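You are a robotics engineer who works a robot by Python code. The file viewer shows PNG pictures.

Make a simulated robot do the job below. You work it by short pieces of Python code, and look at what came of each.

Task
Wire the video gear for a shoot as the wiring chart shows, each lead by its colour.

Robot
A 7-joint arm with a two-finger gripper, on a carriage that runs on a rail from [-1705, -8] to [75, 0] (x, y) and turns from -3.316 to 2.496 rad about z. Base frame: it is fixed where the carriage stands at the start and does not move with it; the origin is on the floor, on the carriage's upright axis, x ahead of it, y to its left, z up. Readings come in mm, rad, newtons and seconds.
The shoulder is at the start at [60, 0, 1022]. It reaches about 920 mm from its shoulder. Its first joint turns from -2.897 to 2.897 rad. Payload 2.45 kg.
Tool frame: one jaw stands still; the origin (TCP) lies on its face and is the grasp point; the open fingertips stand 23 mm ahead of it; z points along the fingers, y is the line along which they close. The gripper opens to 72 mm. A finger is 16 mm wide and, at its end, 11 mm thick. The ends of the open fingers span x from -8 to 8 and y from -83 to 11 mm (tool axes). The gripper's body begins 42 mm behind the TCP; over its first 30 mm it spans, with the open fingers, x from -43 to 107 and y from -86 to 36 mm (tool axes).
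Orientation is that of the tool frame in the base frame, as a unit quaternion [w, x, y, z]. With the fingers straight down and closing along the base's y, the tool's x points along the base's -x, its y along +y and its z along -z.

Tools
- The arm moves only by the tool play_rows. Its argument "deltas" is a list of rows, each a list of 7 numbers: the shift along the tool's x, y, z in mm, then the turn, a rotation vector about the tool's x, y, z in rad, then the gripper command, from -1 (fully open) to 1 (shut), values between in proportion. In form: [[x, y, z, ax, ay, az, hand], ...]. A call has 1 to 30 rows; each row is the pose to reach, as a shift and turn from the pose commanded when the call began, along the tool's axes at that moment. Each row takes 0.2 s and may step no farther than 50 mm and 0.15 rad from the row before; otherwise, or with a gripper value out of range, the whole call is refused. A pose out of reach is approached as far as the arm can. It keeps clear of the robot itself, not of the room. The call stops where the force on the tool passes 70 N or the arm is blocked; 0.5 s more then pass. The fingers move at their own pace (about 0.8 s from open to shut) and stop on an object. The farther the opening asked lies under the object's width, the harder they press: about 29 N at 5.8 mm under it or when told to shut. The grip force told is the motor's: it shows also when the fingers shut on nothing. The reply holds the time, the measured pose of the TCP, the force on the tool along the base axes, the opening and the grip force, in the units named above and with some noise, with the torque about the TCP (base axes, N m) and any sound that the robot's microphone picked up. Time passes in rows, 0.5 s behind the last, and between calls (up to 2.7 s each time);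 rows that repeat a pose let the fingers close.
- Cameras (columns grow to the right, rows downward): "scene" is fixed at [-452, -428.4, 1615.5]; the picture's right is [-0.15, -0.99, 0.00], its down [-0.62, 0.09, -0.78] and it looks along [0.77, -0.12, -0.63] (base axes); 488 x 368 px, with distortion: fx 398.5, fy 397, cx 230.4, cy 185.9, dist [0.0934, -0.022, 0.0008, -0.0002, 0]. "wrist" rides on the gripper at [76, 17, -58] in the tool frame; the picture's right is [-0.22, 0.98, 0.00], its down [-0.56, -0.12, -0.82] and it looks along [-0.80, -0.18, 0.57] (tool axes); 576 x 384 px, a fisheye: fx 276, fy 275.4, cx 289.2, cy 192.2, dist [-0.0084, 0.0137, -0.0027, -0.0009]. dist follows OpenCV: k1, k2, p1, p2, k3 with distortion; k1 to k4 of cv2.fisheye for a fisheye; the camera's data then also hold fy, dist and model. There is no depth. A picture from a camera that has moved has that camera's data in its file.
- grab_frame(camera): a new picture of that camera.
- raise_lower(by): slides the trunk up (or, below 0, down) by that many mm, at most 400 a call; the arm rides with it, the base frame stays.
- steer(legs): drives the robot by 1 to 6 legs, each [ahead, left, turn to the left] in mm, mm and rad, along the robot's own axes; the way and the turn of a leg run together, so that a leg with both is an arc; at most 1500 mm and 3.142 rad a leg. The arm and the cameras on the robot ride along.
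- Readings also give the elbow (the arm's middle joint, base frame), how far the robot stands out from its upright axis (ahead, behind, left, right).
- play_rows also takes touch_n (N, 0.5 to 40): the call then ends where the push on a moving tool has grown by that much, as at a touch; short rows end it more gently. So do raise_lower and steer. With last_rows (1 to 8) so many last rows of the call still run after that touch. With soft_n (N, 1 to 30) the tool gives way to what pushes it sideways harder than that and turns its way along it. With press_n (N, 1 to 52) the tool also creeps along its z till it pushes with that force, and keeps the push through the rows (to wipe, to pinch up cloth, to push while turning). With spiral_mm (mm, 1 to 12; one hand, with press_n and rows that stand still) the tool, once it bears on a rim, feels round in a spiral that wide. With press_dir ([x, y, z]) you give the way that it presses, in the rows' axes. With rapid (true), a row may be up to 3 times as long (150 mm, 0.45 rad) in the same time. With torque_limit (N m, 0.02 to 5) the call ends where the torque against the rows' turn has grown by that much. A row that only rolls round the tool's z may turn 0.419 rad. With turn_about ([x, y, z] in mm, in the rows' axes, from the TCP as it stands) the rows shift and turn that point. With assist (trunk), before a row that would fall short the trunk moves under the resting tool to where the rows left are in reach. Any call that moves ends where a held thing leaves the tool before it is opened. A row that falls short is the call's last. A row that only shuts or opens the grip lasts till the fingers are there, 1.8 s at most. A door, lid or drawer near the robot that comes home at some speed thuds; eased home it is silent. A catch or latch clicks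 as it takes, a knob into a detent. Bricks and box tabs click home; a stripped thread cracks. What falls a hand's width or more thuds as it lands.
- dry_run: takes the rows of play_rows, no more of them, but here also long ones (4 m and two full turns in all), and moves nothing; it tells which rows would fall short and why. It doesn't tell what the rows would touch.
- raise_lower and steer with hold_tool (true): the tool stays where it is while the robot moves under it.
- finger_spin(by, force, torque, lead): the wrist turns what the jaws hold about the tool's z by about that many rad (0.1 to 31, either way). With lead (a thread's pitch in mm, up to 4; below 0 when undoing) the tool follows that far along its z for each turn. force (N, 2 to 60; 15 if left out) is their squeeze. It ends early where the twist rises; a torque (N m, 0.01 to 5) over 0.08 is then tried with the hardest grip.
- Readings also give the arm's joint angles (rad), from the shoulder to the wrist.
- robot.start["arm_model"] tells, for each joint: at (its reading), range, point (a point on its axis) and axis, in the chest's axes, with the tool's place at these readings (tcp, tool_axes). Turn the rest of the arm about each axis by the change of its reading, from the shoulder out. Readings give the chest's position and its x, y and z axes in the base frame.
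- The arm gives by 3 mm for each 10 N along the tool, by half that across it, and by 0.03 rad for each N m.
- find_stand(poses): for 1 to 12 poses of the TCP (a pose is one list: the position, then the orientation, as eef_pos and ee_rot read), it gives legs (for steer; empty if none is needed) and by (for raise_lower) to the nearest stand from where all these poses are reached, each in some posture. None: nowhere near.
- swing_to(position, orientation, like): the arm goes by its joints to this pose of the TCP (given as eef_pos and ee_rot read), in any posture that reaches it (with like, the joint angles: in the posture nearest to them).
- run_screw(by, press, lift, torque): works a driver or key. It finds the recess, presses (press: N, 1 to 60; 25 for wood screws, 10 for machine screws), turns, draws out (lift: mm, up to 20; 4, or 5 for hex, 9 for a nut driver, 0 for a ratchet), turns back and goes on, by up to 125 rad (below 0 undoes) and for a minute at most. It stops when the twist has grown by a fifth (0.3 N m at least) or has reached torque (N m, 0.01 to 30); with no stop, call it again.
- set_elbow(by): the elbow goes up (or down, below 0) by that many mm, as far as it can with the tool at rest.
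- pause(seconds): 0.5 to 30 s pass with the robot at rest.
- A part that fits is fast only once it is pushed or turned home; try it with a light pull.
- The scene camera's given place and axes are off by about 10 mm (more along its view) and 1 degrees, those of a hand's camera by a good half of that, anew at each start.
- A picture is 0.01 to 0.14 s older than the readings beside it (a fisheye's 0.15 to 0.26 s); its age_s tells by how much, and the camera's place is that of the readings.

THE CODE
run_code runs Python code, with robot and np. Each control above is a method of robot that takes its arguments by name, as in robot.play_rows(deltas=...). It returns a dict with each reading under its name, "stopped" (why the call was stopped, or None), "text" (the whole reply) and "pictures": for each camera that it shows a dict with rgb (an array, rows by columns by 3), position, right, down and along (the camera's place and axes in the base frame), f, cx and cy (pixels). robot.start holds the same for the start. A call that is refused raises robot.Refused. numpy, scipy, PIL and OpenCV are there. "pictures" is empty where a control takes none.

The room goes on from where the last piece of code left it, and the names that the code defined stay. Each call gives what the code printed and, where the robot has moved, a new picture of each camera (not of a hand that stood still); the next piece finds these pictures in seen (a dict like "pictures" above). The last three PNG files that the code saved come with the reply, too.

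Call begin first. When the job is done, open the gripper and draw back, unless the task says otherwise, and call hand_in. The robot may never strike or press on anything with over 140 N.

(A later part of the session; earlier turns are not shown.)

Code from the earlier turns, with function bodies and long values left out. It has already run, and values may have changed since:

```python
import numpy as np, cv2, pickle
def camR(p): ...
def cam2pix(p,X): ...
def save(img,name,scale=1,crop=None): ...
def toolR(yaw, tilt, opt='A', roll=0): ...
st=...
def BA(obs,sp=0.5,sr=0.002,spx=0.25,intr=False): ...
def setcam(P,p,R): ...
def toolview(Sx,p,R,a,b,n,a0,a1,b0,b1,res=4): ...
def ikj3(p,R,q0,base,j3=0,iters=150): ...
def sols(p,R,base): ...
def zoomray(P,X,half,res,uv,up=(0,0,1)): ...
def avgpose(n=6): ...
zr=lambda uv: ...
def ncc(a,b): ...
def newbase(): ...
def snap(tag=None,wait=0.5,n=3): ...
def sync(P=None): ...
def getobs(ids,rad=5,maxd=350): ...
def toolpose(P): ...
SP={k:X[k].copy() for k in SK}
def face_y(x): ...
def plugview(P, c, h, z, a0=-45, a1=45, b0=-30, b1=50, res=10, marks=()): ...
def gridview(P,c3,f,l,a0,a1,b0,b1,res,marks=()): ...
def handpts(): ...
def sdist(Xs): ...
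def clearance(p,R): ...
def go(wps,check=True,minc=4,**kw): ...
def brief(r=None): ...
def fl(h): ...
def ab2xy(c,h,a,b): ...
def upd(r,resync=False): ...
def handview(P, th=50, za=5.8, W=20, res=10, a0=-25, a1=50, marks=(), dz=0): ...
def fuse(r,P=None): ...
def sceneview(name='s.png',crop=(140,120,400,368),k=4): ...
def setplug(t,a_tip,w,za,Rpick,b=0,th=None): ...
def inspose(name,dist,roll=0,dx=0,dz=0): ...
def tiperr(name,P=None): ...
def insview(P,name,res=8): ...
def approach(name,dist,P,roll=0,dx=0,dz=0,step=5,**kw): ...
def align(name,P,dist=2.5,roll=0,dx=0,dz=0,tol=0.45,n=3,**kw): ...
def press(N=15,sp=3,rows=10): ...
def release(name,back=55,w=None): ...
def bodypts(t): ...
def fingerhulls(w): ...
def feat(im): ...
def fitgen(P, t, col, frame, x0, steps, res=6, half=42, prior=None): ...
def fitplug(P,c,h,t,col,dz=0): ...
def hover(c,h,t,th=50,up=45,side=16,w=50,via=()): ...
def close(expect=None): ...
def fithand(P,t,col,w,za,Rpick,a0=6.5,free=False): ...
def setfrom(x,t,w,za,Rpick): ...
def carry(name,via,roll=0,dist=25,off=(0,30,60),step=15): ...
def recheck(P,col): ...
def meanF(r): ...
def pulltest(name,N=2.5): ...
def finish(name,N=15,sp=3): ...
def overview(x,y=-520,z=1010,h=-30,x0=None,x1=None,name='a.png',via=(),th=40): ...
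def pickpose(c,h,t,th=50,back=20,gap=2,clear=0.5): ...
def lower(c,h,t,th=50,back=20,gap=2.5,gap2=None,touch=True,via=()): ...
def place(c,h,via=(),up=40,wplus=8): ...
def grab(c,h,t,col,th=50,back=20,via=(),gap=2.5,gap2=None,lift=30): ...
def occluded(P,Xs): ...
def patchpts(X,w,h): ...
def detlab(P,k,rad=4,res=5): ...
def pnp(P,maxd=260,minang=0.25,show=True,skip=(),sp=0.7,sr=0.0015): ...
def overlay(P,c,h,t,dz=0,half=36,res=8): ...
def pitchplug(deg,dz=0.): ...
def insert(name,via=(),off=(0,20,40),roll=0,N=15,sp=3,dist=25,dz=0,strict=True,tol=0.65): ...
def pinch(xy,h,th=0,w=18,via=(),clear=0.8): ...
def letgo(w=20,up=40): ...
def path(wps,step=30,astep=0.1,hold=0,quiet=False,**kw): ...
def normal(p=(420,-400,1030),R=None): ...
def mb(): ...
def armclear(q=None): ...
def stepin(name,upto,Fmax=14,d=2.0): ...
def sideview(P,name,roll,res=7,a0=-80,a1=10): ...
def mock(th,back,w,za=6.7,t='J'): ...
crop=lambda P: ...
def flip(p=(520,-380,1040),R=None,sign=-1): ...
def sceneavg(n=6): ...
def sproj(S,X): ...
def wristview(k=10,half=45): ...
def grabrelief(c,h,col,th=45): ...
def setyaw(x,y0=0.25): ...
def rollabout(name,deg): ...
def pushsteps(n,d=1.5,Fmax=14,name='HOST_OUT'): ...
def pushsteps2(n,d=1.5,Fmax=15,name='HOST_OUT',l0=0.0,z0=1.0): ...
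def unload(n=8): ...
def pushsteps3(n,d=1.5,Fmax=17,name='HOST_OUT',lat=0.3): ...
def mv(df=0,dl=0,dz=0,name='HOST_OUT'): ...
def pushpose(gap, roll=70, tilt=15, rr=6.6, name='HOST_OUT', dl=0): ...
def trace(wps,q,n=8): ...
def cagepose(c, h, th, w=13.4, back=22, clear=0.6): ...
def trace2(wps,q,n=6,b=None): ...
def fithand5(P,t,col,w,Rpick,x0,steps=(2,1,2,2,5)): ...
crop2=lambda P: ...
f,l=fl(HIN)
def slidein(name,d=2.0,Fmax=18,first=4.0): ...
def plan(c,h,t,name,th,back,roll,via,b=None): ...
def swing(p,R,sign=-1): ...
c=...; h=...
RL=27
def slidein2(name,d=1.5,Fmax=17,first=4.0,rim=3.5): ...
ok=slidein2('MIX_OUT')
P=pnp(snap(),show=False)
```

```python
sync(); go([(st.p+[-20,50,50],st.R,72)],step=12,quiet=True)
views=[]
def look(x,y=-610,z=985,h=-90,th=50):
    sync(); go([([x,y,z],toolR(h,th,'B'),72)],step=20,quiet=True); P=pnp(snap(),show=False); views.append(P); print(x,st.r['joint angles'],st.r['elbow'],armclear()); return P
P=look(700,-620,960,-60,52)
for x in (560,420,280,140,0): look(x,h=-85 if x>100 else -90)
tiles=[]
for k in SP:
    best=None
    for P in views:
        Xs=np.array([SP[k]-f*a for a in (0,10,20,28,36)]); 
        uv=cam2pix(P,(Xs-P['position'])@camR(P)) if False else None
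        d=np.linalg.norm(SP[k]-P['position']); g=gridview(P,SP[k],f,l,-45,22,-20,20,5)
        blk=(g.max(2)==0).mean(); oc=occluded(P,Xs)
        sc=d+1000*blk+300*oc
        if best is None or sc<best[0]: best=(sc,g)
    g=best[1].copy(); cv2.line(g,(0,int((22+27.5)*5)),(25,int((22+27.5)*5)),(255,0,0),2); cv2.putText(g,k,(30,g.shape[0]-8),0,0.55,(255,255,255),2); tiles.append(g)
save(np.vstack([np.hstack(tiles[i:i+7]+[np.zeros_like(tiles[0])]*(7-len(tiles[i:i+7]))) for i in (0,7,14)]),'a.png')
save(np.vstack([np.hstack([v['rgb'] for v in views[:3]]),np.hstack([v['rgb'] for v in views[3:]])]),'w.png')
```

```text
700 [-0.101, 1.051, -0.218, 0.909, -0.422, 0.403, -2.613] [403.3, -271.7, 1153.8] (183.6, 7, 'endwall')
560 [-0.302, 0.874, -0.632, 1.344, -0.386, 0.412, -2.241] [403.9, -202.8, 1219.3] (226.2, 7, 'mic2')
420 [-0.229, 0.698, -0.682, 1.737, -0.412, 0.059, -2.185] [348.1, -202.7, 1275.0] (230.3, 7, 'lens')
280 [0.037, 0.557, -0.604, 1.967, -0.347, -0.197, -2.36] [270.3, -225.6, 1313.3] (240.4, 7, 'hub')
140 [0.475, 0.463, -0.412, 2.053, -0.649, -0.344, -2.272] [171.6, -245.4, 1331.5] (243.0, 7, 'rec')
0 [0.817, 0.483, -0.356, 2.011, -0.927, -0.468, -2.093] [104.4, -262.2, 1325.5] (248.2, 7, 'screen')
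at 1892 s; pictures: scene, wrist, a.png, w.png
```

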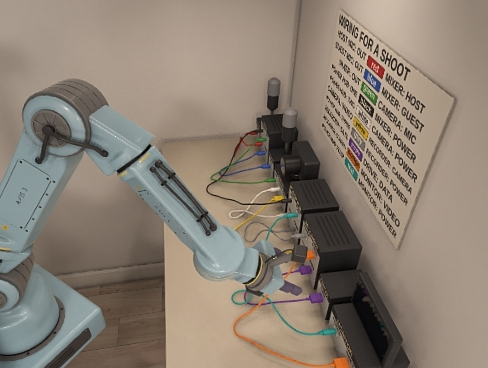

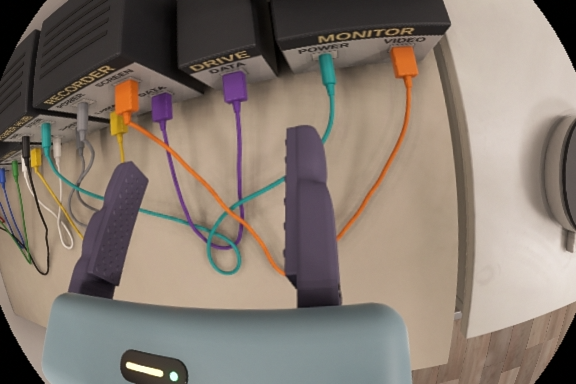

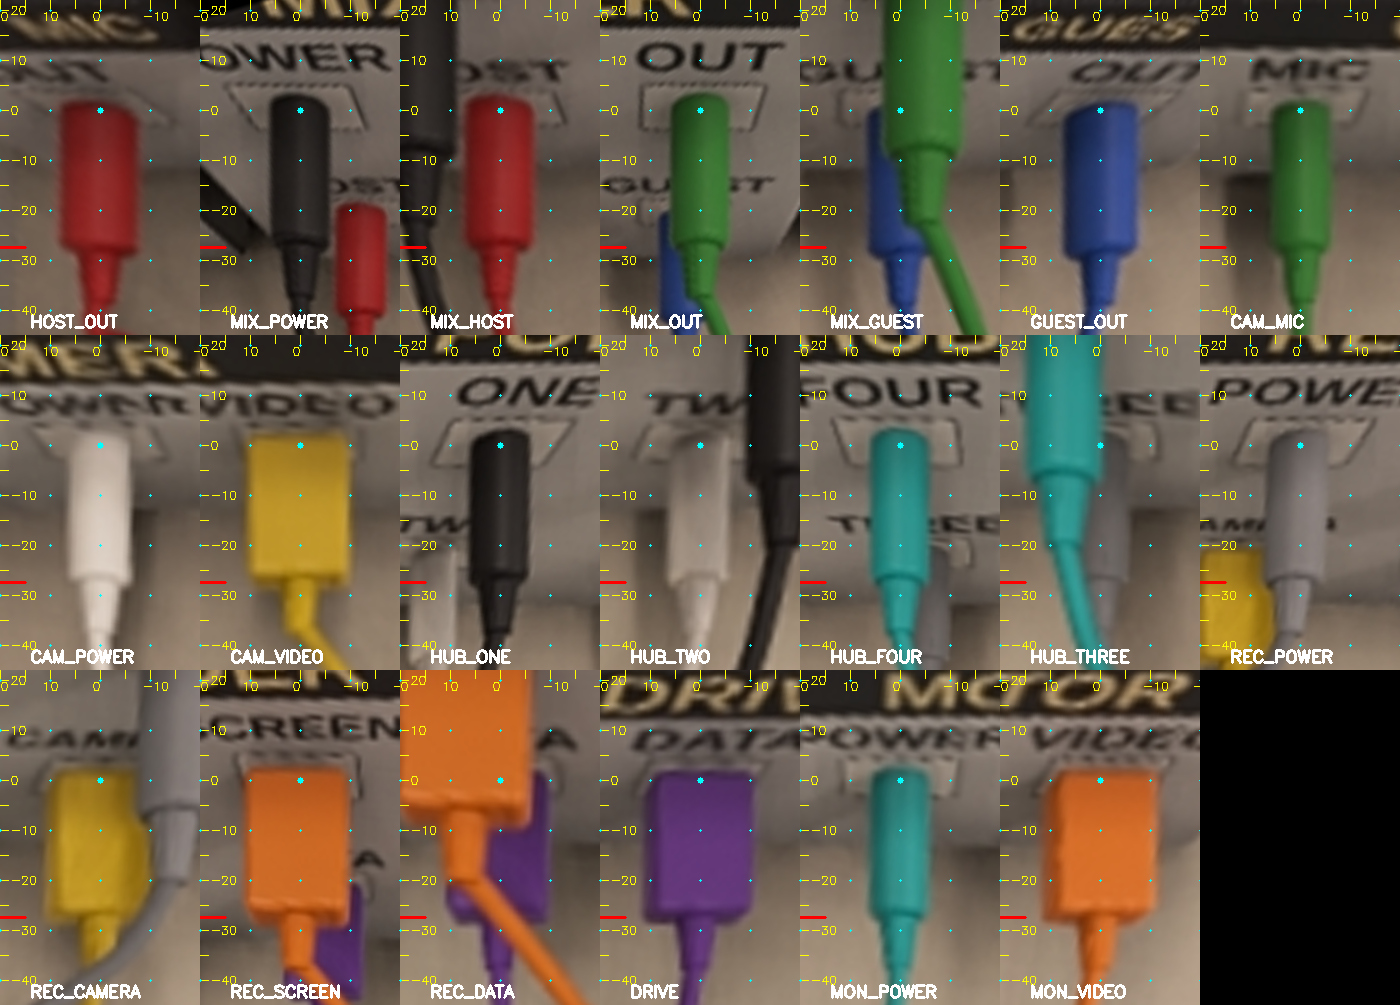

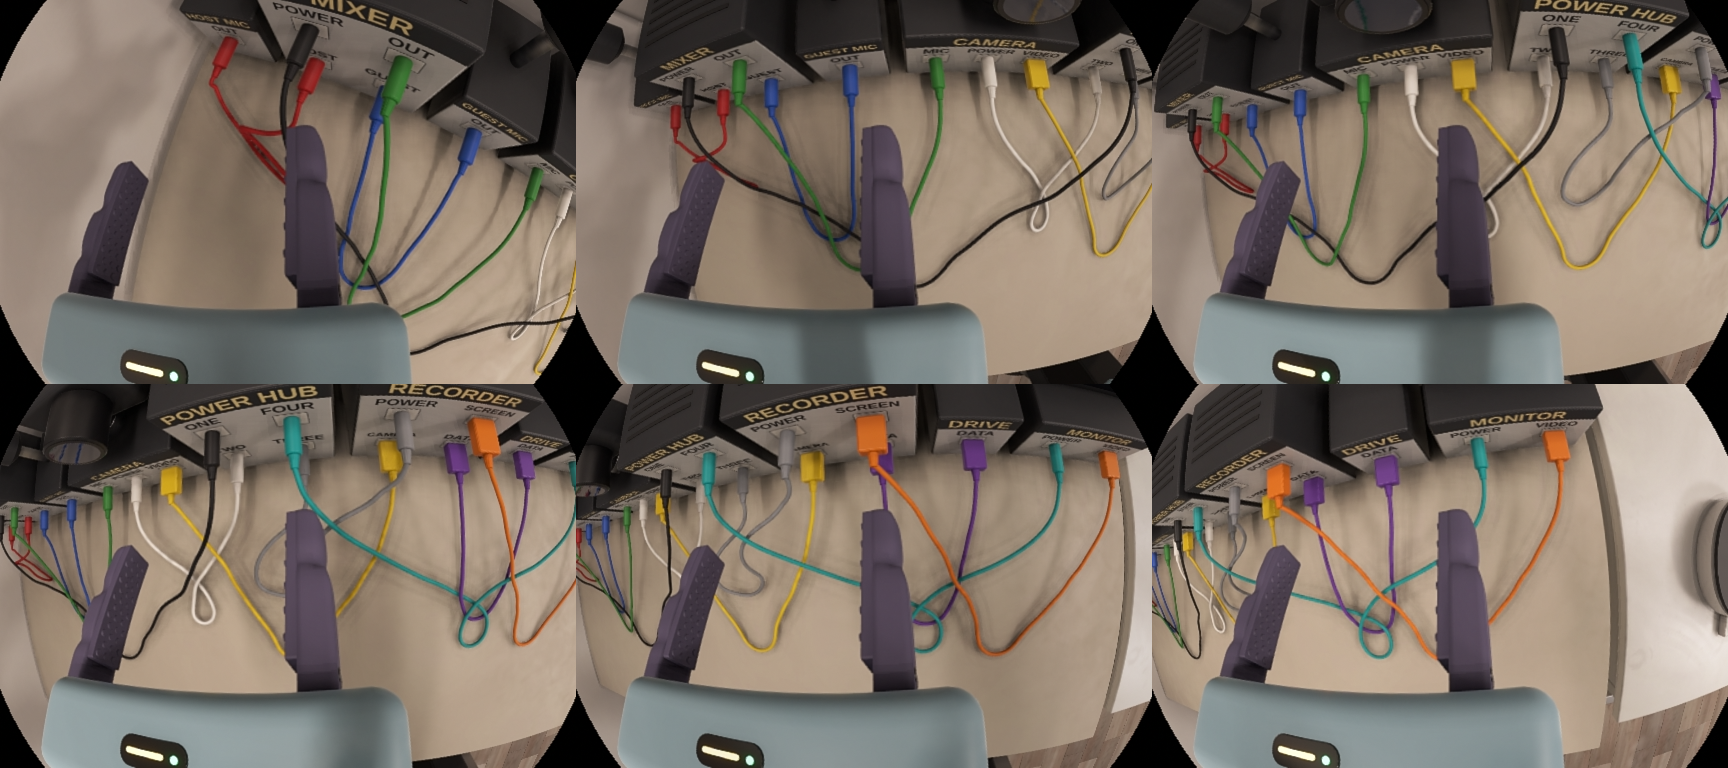

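```python
sync(); go([([60,-500,1080],toolR(-80,35,'B'),72),([300,-330,1130],toolR(-50,25,'B'),72)],step=20)
robot.pause(seconds=3)
S=sceneavg(8)
src=np.float32([[337,6],[457,94],[398,252],[303,135]]); dst=np.float32([[0,0],[900,0],[900,760],[0,760]])
save(cv2.warpPerspective(S['rgb'],cv2.getPerspectiveTransform(src,dst),(900,760),flags=cv2.INTER_CUBIC),'a.png'); save(S['rgb'],'s.png',4,(140,60,420,368)); print(st.r['gripper_width'],st.r['ft_force'])
```

```text
t 1898.6 pos [298.6, -331.9, 1128.9] F [0.5, 0.2, -0.4] M [0.02, 0.0, -0.03] w 72.0 0.1 stop None
   clr (139.0, 'camera', 'screen') arm (451.9, 7, 'table') q [0.269, -0.201, -0.024, 2.187, -2.826, -0.846, -0.002]
72.0 [0.5, 0.2, -0.4]
at 1902 s; pictures: scene, wrist, a.png, s.png
```

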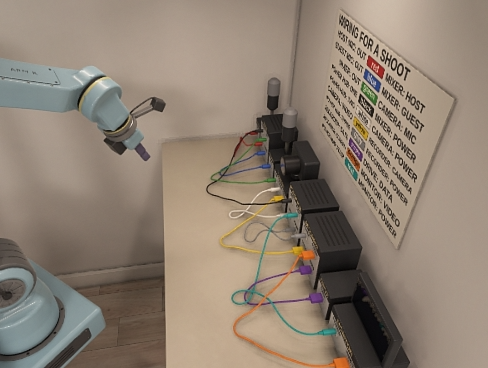

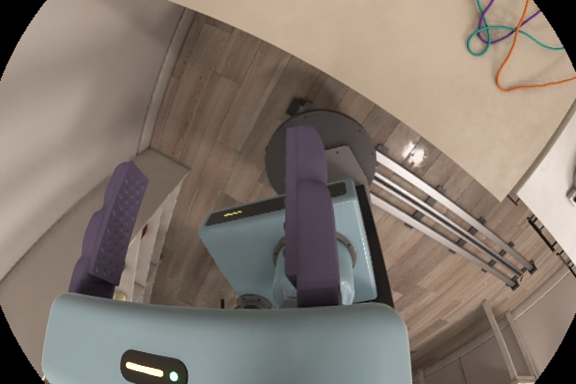

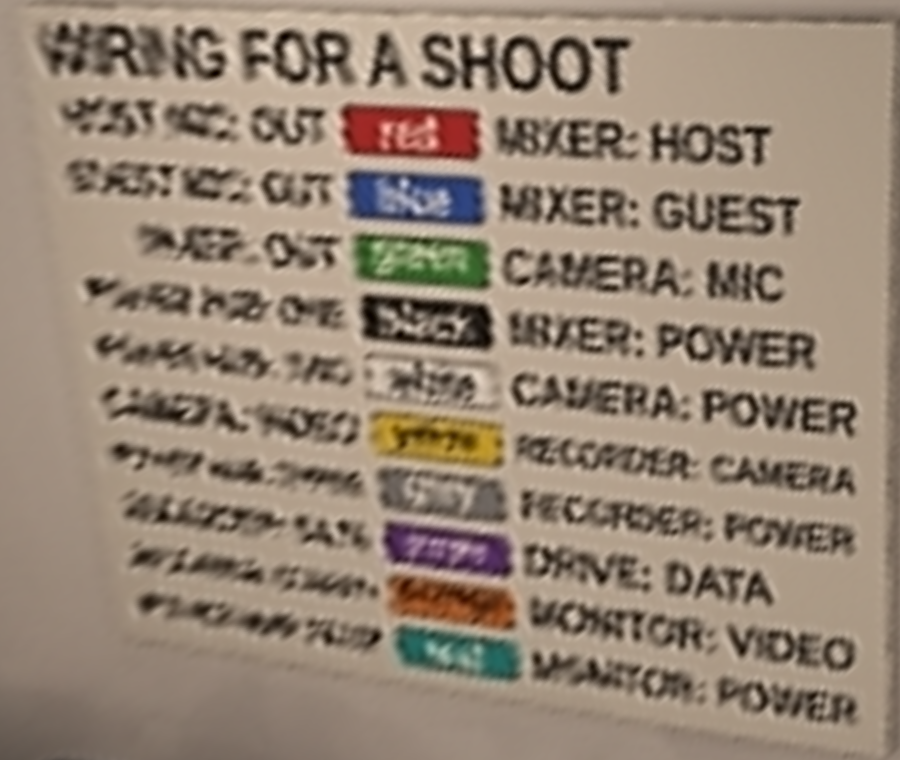

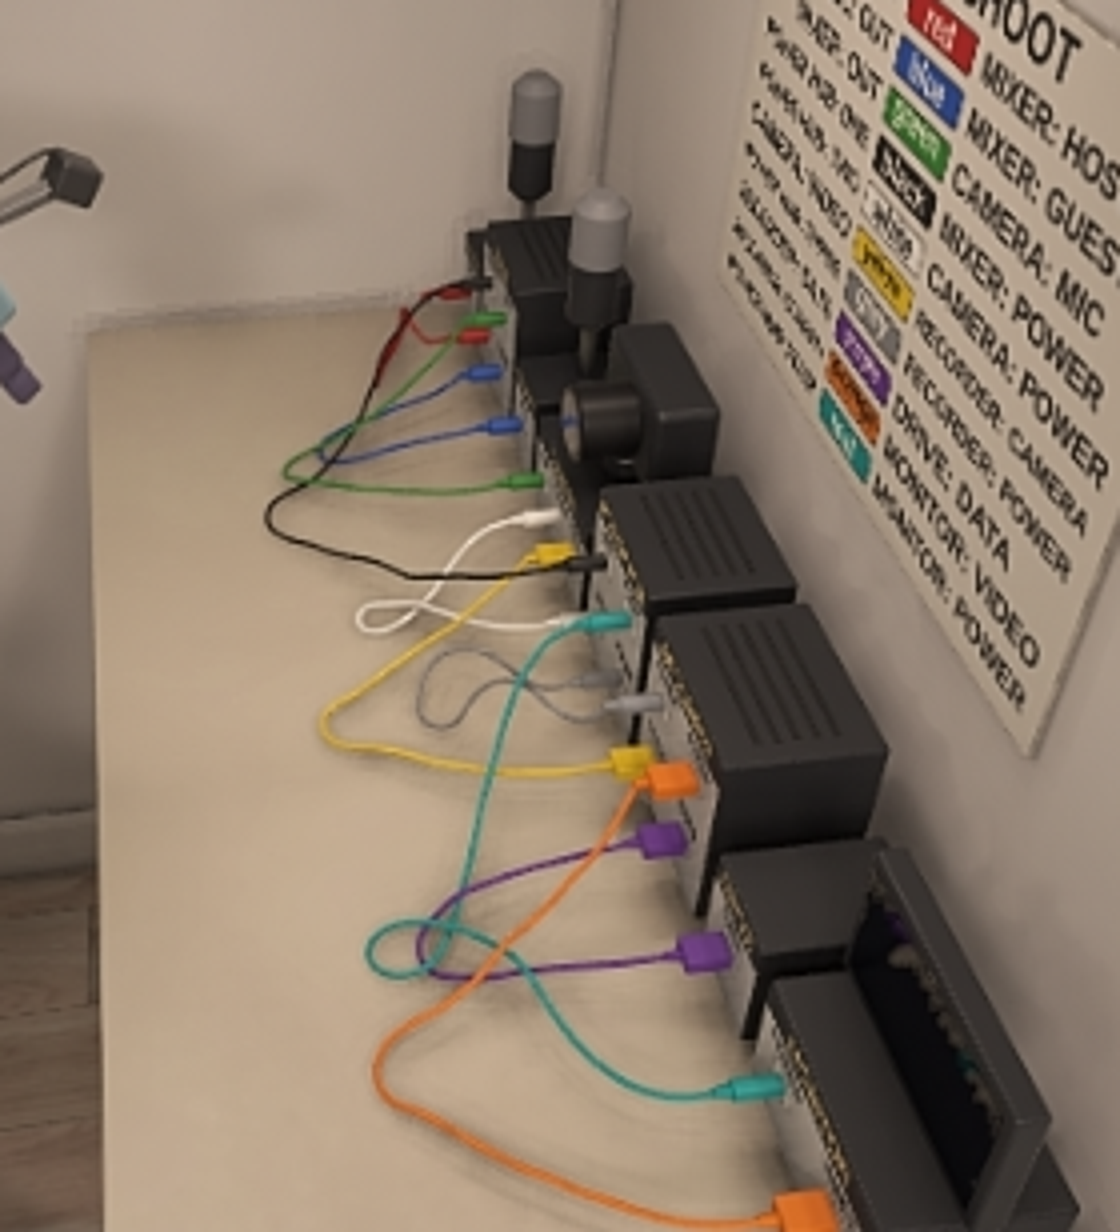

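Request:
hand_in()

```text
Handed in.
```

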